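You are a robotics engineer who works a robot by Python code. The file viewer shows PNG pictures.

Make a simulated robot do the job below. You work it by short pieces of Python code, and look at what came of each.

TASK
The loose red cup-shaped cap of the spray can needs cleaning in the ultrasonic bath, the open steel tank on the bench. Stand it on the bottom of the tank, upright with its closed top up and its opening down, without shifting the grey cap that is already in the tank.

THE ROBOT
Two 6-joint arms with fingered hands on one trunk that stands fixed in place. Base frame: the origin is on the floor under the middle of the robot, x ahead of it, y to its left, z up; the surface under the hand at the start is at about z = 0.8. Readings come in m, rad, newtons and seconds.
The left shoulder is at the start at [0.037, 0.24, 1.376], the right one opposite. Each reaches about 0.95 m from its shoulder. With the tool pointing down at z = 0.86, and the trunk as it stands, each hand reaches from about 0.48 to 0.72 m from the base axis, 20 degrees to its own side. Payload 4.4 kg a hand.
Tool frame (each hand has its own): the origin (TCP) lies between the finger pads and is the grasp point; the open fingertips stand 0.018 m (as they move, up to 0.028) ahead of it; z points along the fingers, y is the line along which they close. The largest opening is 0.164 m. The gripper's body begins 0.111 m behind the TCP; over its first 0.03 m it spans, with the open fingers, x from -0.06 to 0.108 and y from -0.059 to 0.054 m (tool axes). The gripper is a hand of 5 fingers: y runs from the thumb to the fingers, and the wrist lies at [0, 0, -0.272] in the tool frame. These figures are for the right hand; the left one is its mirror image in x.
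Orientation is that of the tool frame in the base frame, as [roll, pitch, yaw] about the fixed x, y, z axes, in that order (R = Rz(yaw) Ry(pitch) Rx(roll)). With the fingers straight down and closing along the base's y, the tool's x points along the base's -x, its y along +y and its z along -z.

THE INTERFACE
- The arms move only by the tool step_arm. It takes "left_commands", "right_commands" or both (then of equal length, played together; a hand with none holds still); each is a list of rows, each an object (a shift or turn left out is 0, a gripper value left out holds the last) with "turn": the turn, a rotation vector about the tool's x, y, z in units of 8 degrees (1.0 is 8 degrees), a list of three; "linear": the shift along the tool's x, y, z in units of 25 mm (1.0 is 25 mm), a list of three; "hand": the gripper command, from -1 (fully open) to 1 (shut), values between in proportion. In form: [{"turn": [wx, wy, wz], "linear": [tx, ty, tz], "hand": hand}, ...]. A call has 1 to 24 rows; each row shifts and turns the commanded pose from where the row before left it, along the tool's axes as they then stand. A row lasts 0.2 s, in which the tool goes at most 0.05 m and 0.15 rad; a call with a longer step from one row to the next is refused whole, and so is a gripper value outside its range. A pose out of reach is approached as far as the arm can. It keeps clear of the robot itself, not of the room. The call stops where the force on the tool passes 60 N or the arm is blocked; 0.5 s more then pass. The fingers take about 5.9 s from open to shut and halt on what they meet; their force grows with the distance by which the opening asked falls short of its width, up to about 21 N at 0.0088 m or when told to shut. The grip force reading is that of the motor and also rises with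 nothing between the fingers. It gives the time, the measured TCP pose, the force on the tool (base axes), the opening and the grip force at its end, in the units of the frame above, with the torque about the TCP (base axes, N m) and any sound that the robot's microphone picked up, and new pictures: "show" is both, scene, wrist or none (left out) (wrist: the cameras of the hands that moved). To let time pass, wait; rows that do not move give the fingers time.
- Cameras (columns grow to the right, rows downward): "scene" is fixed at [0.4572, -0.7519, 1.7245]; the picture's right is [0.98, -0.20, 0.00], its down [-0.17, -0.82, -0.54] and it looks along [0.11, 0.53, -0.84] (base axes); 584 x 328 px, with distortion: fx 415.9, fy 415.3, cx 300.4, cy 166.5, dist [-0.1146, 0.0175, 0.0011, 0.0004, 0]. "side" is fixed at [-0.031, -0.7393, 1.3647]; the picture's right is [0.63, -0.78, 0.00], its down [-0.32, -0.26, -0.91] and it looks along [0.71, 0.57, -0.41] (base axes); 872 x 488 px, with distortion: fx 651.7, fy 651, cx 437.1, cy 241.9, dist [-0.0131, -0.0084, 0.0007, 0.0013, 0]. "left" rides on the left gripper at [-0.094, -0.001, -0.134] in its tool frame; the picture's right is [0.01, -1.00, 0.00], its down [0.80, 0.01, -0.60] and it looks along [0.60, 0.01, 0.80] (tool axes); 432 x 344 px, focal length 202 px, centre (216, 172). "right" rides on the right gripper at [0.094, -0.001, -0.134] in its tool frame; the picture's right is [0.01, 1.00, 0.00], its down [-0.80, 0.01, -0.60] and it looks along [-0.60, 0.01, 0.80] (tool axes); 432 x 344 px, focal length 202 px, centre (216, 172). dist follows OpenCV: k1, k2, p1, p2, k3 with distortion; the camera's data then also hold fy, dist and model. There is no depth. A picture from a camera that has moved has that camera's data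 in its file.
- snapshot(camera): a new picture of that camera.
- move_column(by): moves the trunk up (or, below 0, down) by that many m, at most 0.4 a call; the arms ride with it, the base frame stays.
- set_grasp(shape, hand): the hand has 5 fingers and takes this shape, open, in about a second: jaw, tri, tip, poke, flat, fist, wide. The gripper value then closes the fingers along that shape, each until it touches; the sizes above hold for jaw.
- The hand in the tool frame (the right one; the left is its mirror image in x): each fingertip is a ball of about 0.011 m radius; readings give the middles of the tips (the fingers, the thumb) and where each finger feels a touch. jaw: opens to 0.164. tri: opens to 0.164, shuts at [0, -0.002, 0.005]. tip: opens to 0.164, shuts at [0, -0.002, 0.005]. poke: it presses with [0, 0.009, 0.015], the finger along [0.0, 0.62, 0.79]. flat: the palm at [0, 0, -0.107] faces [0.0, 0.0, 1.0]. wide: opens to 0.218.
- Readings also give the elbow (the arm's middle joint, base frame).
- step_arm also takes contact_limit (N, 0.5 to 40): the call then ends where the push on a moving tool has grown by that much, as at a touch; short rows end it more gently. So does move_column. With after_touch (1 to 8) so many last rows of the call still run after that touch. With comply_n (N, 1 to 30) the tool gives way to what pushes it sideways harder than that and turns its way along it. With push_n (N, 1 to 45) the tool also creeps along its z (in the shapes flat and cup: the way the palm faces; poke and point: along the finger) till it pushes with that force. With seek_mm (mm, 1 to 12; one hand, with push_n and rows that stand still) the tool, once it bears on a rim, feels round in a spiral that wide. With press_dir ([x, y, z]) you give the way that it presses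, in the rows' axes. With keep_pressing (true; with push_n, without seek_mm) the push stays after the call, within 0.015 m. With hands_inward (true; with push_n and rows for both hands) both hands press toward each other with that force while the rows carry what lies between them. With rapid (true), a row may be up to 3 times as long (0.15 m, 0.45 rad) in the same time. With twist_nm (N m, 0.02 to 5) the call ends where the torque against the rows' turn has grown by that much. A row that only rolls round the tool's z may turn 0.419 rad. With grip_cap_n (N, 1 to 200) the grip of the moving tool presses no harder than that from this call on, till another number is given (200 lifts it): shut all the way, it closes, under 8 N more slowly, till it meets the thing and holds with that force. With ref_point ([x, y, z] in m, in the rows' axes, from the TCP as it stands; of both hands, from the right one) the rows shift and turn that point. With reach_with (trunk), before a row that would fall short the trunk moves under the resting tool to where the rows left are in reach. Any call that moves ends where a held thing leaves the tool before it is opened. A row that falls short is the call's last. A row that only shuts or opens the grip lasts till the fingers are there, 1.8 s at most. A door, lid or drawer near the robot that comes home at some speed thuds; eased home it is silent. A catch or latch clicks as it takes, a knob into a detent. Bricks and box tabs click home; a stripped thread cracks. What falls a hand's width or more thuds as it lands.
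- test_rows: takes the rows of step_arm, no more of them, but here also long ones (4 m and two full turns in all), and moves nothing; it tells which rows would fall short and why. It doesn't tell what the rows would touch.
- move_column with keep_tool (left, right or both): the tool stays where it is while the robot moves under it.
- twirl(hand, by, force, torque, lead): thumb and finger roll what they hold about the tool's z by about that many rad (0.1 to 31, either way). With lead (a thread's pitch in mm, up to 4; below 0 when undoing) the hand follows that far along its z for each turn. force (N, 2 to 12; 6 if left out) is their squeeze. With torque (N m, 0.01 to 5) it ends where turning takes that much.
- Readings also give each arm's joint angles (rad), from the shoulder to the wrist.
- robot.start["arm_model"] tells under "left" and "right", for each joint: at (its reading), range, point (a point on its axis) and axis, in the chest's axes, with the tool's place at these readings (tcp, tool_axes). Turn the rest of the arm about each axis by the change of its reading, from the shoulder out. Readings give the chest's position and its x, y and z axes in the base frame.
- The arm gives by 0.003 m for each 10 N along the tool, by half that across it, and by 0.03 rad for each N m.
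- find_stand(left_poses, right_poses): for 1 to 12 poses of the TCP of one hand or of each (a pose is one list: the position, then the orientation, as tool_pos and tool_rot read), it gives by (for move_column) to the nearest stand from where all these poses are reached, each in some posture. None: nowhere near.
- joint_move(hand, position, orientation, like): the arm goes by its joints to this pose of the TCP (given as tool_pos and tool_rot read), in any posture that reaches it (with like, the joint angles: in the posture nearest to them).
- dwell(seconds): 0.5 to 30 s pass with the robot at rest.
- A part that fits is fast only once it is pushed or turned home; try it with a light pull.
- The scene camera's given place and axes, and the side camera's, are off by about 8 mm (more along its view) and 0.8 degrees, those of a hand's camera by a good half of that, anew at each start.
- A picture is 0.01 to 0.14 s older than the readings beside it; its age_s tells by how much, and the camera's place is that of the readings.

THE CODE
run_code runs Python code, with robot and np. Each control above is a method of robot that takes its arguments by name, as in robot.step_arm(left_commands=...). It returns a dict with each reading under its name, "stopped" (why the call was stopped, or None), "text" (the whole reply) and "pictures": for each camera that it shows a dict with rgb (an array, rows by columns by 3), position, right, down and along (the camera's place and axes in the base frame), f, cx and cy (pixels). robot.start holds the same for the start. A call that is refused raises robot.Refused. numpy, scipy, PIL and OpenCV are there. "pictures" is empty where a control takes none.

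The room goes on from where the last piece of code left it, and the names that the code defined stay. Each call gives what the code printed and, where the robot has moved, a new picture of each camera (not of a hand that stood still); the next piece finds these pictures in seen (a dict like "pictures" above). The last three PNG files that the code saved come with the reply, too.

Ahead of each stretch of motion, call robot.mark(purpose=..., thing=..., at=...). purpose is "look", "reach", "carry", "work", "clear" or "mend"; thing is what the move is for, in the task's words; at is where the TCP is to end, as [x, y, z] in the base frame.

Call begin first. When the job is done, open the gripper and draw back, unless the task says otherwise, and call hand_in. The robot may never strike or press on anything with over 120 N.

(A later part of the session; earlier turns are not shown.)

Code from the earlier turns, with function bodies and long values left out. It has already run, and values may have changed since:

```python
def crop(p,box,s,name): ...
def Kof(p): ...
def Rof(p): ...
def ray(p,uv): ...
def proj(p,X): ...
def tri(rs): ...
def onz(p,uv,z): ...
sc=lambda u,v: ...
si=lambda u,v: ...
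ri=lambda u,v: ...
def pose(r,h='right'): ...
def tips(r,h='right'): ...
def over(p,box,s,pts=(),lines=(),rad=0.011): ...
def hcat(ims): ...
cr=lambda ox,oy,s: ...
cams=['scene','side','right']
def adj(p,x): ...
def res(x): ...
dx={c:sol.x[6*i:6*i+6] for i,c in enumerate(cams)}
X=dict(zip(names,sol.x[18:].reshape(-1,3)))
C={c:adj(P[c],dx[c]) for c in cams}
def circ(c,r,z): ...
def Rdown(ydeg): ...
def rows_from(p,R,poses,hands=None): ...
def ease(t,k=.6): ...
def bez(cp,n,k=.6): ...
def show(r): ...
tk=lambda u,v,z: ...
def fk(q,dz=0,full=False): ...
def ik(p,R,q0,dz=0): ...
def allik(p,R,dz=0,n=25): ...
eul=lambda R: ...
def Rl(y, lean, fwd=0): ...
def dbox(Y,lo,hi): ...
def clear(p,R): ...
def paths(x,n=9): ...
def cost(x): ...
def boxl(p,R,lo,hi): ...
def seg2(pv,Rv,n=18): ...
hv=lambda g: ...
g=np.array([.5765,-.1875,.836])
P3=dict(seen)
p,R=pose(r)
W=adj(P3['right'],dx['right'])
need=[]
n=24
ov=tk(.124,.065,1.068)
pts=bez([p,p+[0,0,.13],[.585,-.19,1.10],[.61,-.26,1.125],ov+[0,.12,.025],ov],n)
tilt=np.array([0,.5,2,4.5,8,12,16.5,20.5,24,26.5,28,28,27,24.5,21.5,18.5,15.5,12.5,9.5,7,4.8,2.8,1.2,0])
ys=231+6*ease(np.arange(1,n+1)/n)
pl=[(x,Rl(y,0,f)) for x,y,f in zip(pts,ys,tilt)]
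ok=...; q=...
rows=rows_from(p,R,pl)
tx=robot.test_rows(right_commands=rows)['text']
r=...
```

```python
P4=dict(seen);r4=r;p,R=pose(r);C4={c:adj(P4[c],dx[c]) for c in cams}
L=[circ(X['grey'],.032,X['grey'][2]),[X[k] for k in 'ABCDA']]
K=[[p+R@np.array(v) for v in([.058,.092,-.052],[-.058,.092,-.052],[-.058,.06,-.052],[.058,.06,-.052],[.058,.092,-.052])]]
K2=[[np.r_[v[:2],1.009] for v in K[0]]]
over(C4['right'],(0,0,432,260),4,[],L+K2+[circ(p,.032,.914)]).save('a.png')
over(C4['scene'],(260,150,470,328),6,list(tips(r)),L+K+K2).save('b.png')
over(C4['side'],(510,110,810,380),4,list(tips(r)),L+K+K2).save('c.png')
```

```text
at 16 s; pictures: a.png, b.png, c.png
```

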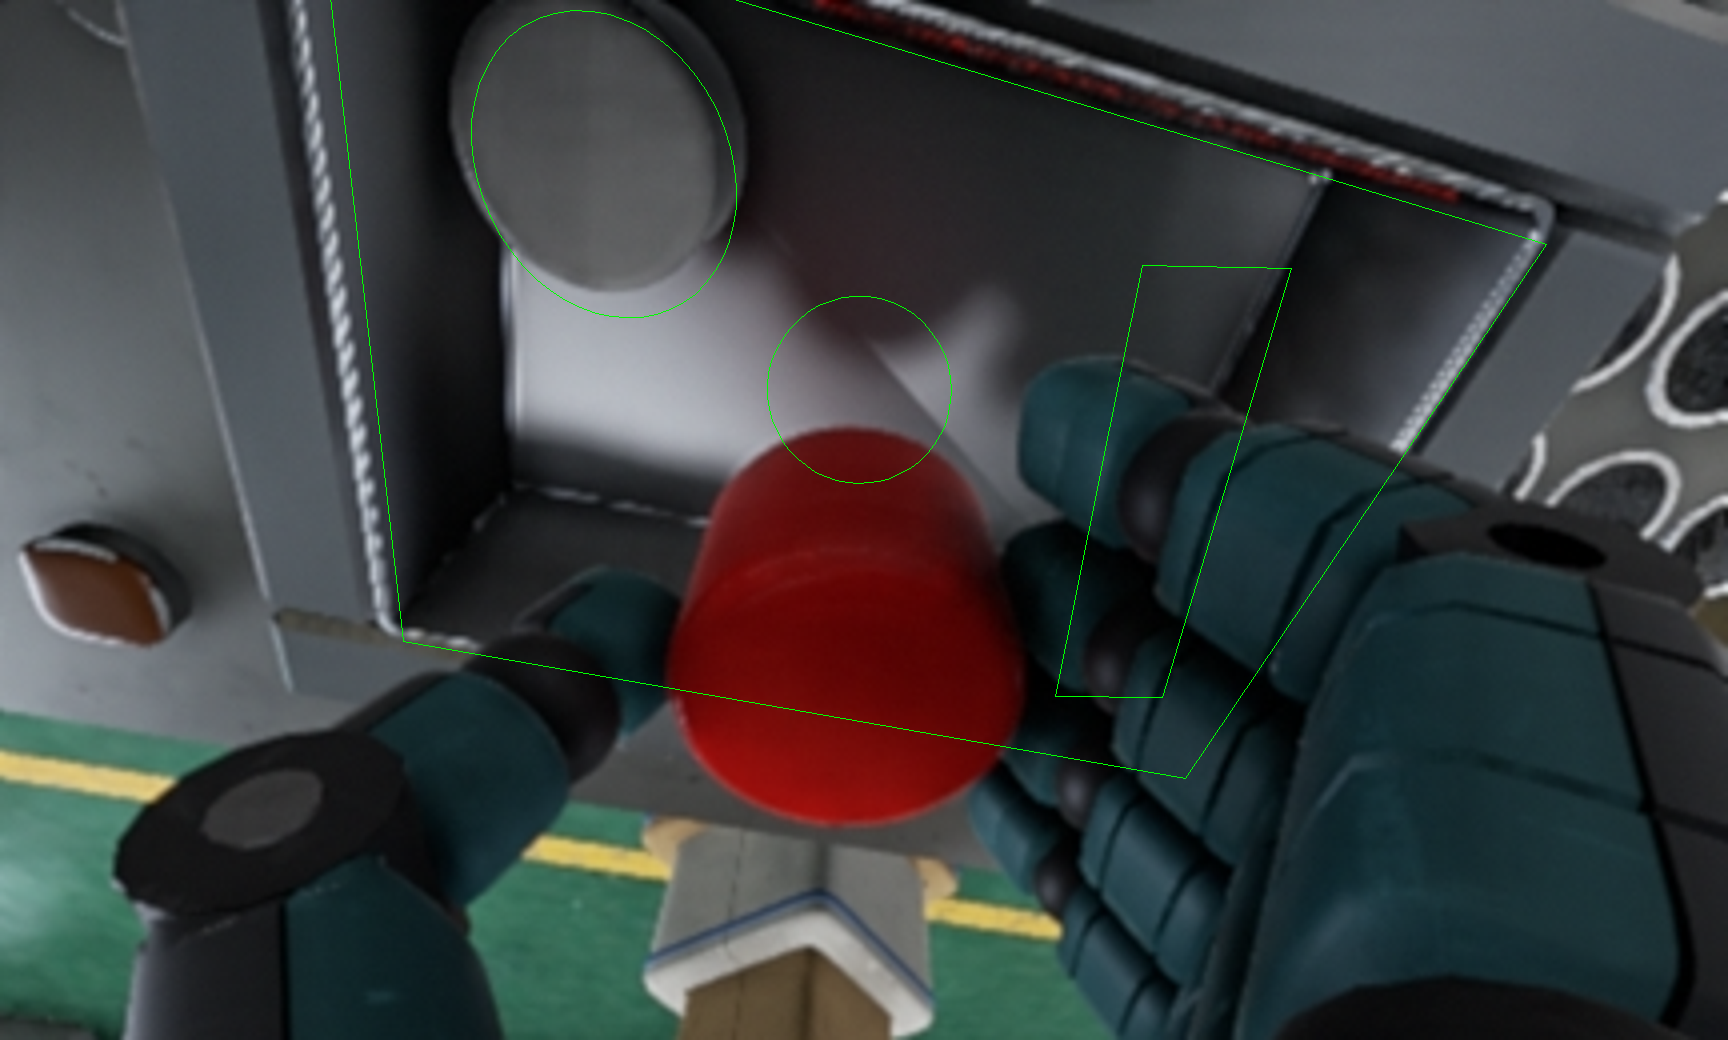

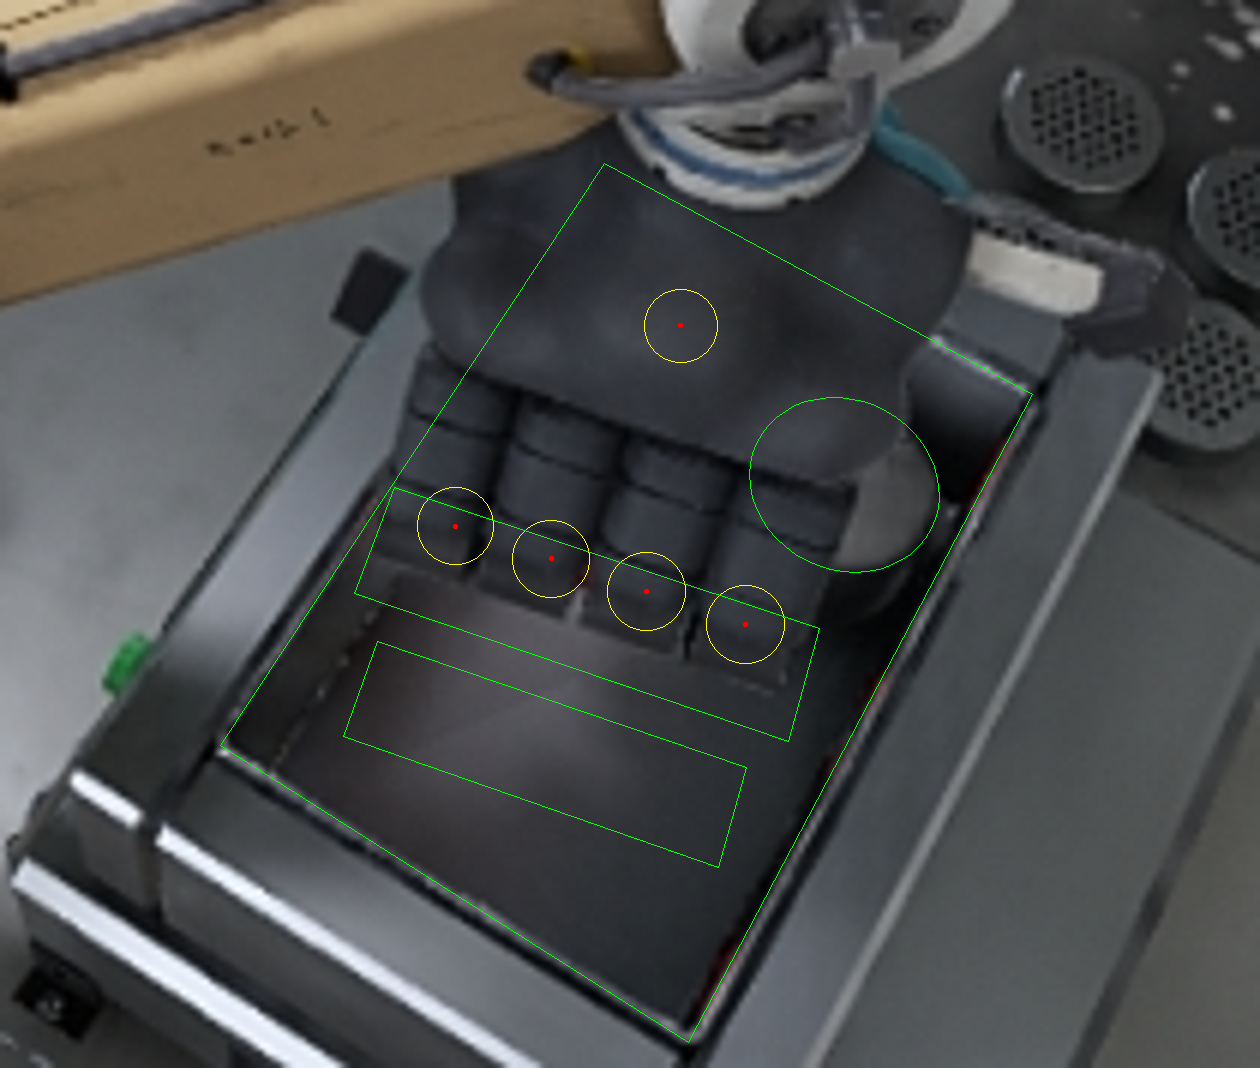

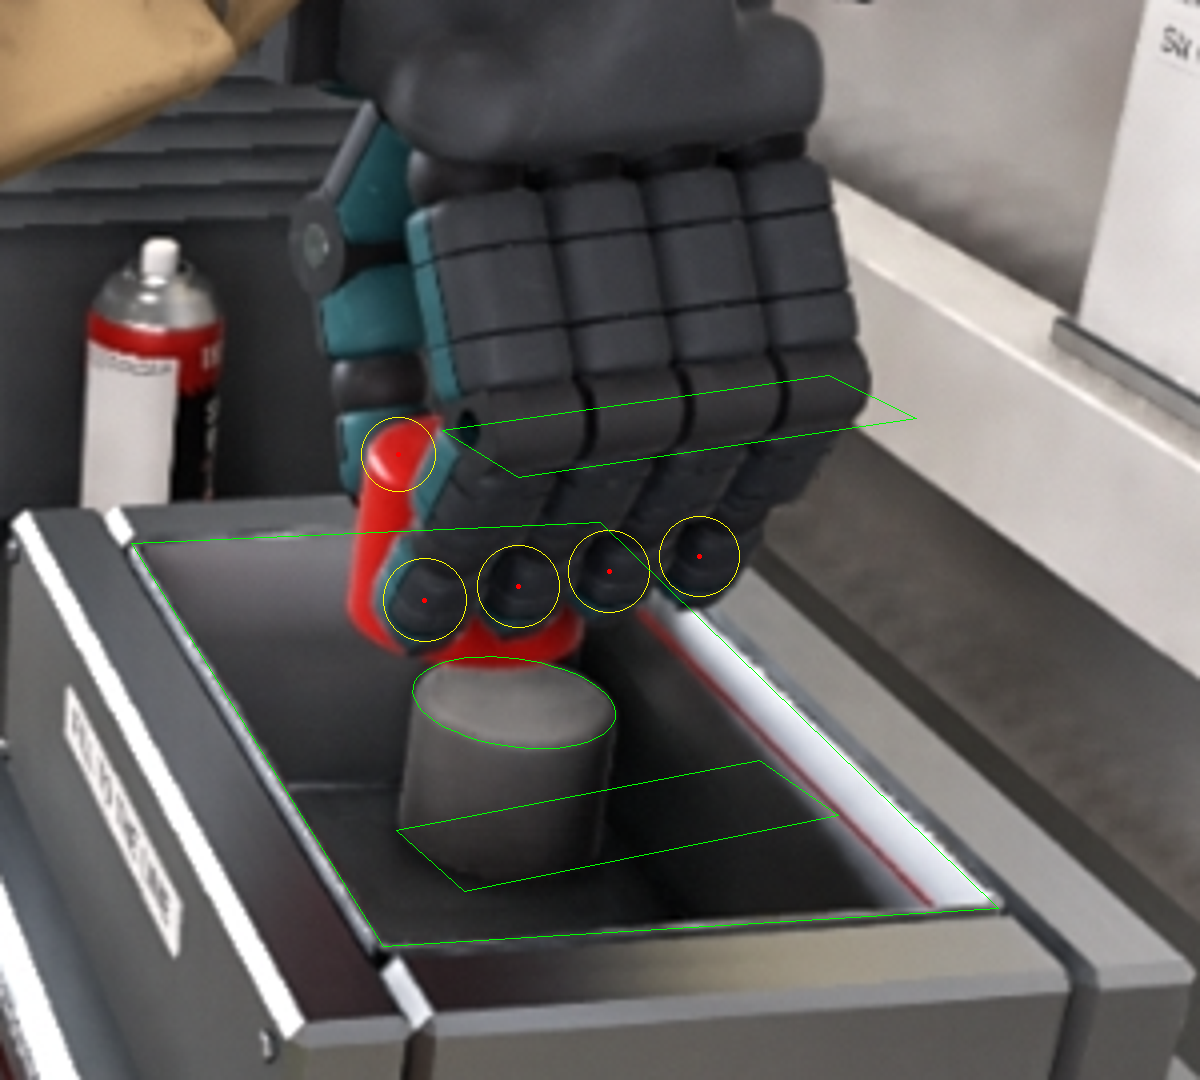

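```python
g=tk(.122,.066,.966);n=8
pl=[(p+(g-p)*t,Rdown(237)) for t in ease(np.arange(1,n+1)/n)]
rows=rows_from(p,R,pl);slow=[{'linear':[0,0,.002/.025]}]*15
tx=robot.test_rows(right_commands=rows+slow)['text'];print(tx)
if 'would fall short' not in tx:
    robot.mark(purpose='carry',thing='red cap',at=tk(.122,.066,.948).tolist())
    r=robot.step_arm(right_commands=rows);show(r)
    if r['stopped'] is None and np.linalg.norm(r['right_wrist_force'])<2.5:
        r=robot.step_arm(right_commands=slow,contact_limit=2.5);print(r['text'])
```

```text
every row is in reach
right fingertips at the last pose, as now bent (base frame): [[0.639, -0.539, 0.93], [0.615, -0.523, 0.93], [0.592, -0.508, 0.93], [0.567, -0.492, 0.93], [0.649, -0.445, 0.933]]
stopped None
t 18.7
right_tool_pos [0.626, -0.4821, 0.9664]
right_tool_rot [3.14, -0.005, -0.578]
right_wrist_force [0.1, 0.0, -0.2]
right_torque [-0.03, -0.04, -0.04]
right_finger_gap 0.0587
right_grasp_force 9.4
right_shape jaw
right_fingertips [[0.0432, 0.0401, 0.0061], [0.014, 0.04, 0.0062], [-0.0145, 0.0397, 0.0064], [-0.0433, 0.0397, 0.006], [0.0006, -0.0442, 0.0026]]
right_touch [None, [0.0095, 0.0319, 0.0064], [-0.0109, 0.0308, 0.006], None, [-0.0002, -0.0322, 0.003]]
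right_joint angles [0.796, 0.635, 0.0, 0.906, 0.531, -1.765, 1.997]
right_elbow [0.2964, -0.4152, 1.2043]
right joints allow a turn about the tool's z of [1.047, -4.887]
t: 21.5
left_tool_pos: [0.6535, 0.2395, 0.9622]
left_tool_rot: [3.14, -0.001, -3.142]
left_wrist_force: [-0.5, -0.1, 0.9]
left_torque: [-0.02, 0.0, -0.01]
left_finger_gap: 0.1636
left_grasp_force: 0.2
left_shape: jaw
left_fingertips: [[-0.043, 0.0923, 0.0059], [-0.0137, 0.0936, 0.0059], [0.0144, 0.094, 0.0061], [0.0425, 0.0929, 0.0057], [0.0003, -0.0972, 0.0025]]
left_joint angles: [0.871, 0.232, 0.0, 1.031, 0.267, -1.869, 1.707]
left_elbow: [0.3251, 0.2793, 1.1712]
right_tool_pos: [0.6257, -0.481, 0.9485]
right_tool_rot: [3.138, -0.005, -0.578]
right_wrist_force: [-0.2, -0.4, 0.8]
right_torque: [-0.04, 0.03, 0.0]
right_finger_gap: 0.0587
right_grasp_force: 10.5
right_shape: jaw
right_fingertips: [[0.0432, 0.0401, 0.0061], [0.014, 0.04, 0.0062], [-0.0145, 0.0397, 0.0064], [-0.0433, 0.0397, 0.006], [0.0006, -0.0442, 0.0026]]
right_touch: [-, [0.0111, 0.0321, 0.006], [-0.0114, 0.0306, 0.0058], -, [0.0011, -0.0322, 0.0034]]
right_joint angles: [0.792, 0.62, 0.0, 0.867, 0.515, -1.724, 1.986]
right_elbow: [0.2969, -0.411, 1.1989]
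right joints allow a turn about the tool's z of: [1.047, -4.887]
trunk travel left (down, up): [-0.618, 0.124]
chest position: [0.0116, -0.0011, 1.3648]
chest axes: [[0.9999, 0.0, -0.0111], [0.0, 1.0, 0.0015], [0.0111, -0.0015, 0.9999]]
stopped in row 11 (right hand): the force on the tool changed by as much as was asked; the commanded pose now lies on the row's line, as far along as the tool got
at 21 s; pictures: scene, right, side
```

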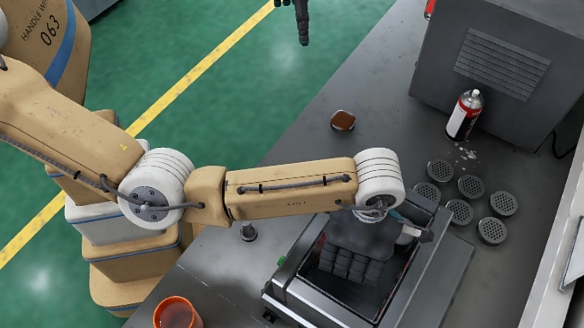

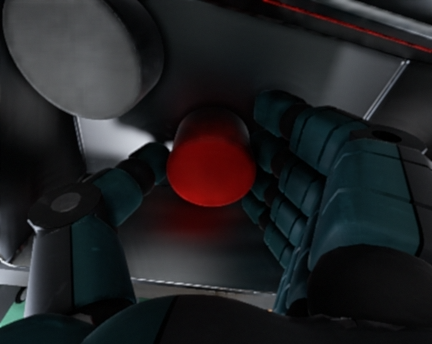

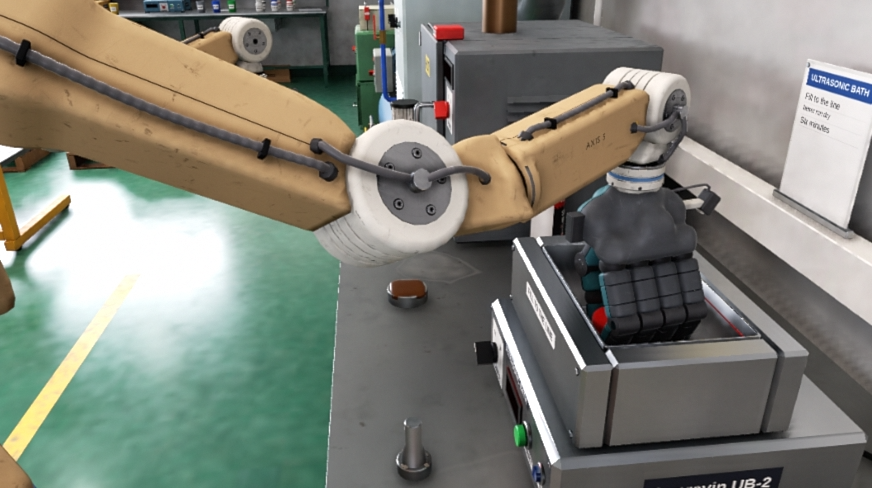

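```python
P5=dict(seen);p,R=pose(r);n=16
end=p+np.array([-.035,.02,.19])
pts=bez([p,p+[0,0,.08],p+[0,0,.13],p+[0,0,.17],end],n)
tl=np.interp(pts[:,2],[1.04,1.07,1.14],[0,2.5,18])
pl=[(x,Rl(237,0,f)) for x,f in zip(pts,tl)]
print(np.c_[pts-p,tl])
rows=[{'hand':hv(.08)},{}]+rows_from(p,R,pl)
tx=robot.test_rows(right_commands=rows)['text'];print(tx)
if 'would fall short' not in tx:
    robot.mark(purpose='clear',thing='red cap',at=end.tolist())
    r=robot.step_arm(right_commands=rows);print(r['text'])
```

```text
[[-0.      0.      0.0065  0.    ]
 [-0.      0.      0.0155  0.    ]
 [-0.      0.      0.0266  0.    ]
 [-0.      0.      0.0395  0.    ]
 [-0.      0.      0.0539  0.    ]
 [-0.0001  0.0001  0.0693  0.    ]
 [-0.0004  0.0002  0.0854  0.    ]
 [-0.0008  0.0005  0.1019  0.869 ]
 [-0.0018  0.001   0.1184  2.2413]
 [-0.0035  0.002   0.1344  5.3595]
 [-0.0065  0.0037  0.1495  8.6902]
 [-0.011   0.0063  0.1628 11.6484]
 [-0.017   0.0097  0.1737 14.056 ]
 [-0.0238  0.0136  0.1816 15.8138]
 [-0.0301  0.0172  0.1869 16.9742]
 [-0.035   0.02    0.19   17.6679]]
every row is in reach
right fingertips at the last pose, as now bent (base frame): [[0.605, -0.52, 1.136], [0.582, -0.504, 1.129], [0.559, -0.489, 1.122], [0.536, -0.473, 1.114], [0.613, -0.426, 1.143]]
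t: 26.6
left_tool_pos: [0.6532, 0.2397, 0.9623]
left_tool_rot: [3.14, -0.001, -3.142]
left_wrist_force: [-0.1, -0.7, -0.1]
left_torque: [0.02, -0.02, 0.01]
left_finger_gap: 0.1636
left_grasp_force: 0.1
left_shape: jaw
left_fingertips: [[-0.043, 0.0923, 0.0059], [-0.0137, 0.0936, 0.0059], [0.0144, 0.094, 0.0061], [0.0425, 0.0929, 0.0057], [0.0003, -0.0972, 0.0025]]
left_joint angles: [0.873, 0.234, 0.0, 1.025, 0.269, -1.866, 1.705]
left_elbow: [0.3283, 0.2773, 1.1722]
right_tool_pos: [0.5896, -0.4625, 1.1382]
right_tool_rot: [-2.964, -0.258, -0.601]
right_wrist_force: [0.2, 0.1, -0.4]
right_torque: [0.02, 0.0, 0.04]
right_finger_gap: 0.0788
right_grasp_force: 0.0
right_shape: jaw
right_fingertips: [[0.0433, 0.051, 0.0062], [0.0136, 0.0507, 0.0056], [-0.0138, 0.0508, 0.0058], [-0.0429, 0.0513, 0.0054], [-0.0004, -0.0541, 0.004]]
right_joint angles: [0.62, 0.939, 0.0, 1.623, 0.948, -1.873, 2.372]
right_elbow: [0.2224, -0.504, 1.2271]
right joints allow a turn about the tool's z of: [0.524, -5.236]
trunk travel left (down, up): [-0.618, 0.124]
chest position: [0.0103, -0.0025, 1.364]
chest axes: [[0.9999, 0.0, -0.0103], [0.0, 1.0, 0.0019], [0.0103, -0.0019, 0.9999]]
at 27 s; pictures: scene, right, side
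```

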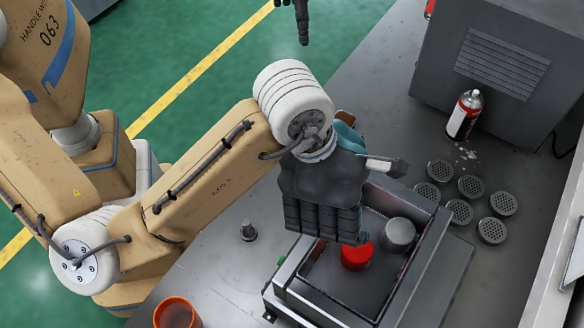

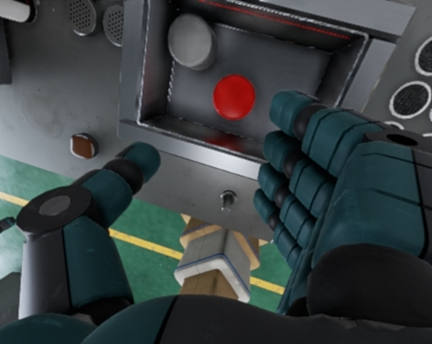

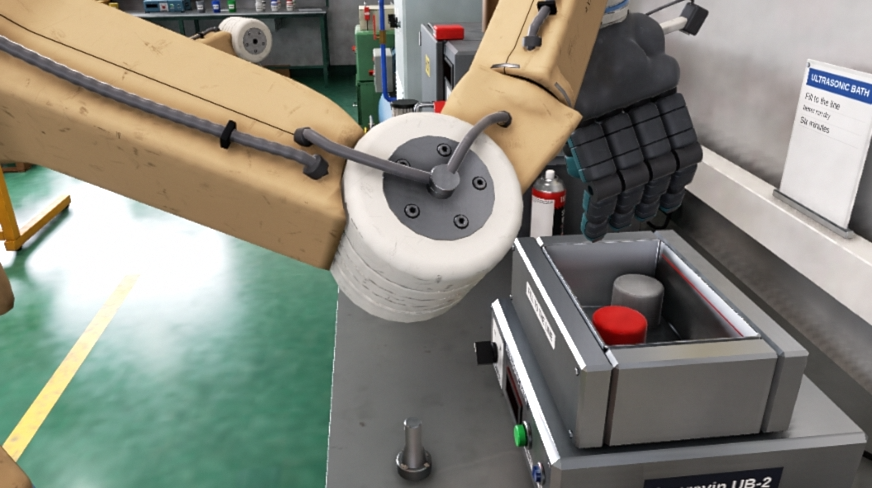

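```python
E={c:adj(seen[c],dx[c]) for c in cams}
L=[circ(X['grey'],.031,X['grey'][2])];L2=L+[circ(p,.032,.914),circ(p,.032,.962)]
hcat([over(C['scene'],(320,195,440,290),7,[],L),over(E['scene'],(320,195,440,290),7,[],L2)]).save('a.png')
hcat([over(C['side'],(570,255,690,365),7,[],L),over(E['side'],(570,255,690,365),7,[],L2)]).save('b.png')
```

```text
at 27 s; pictures: a.png, b.png
```

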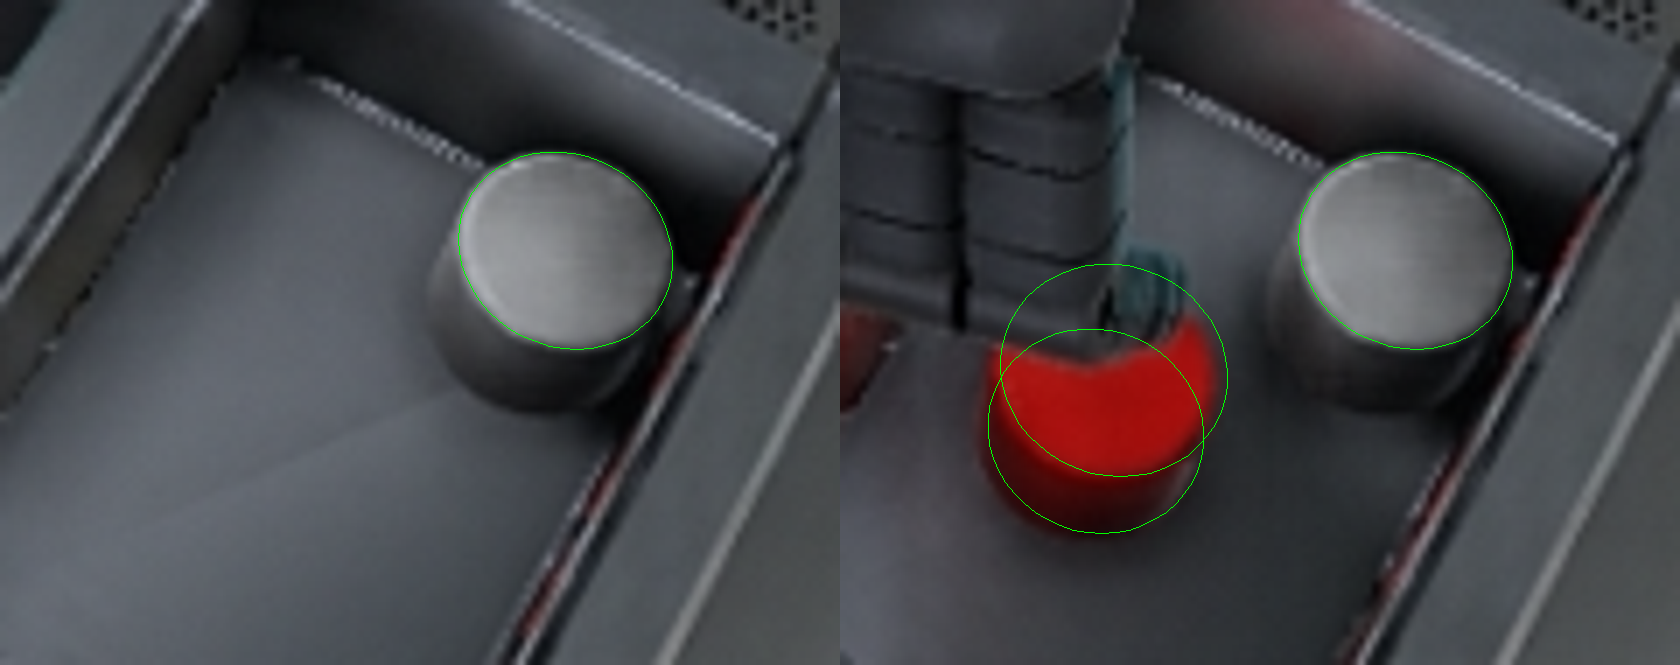

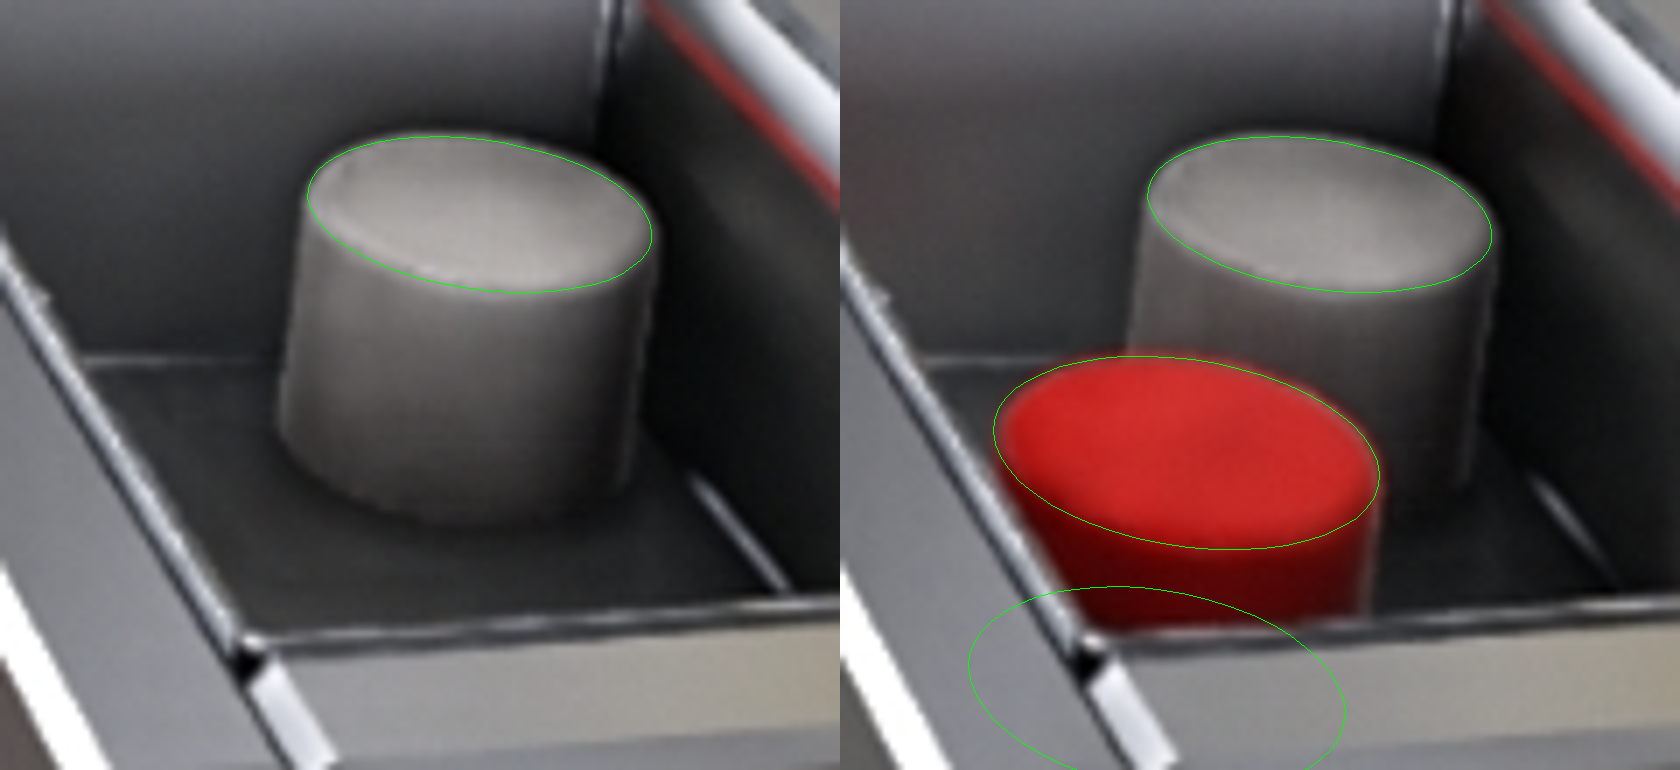

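Request:
hand_in()

```text
Handed in.
```

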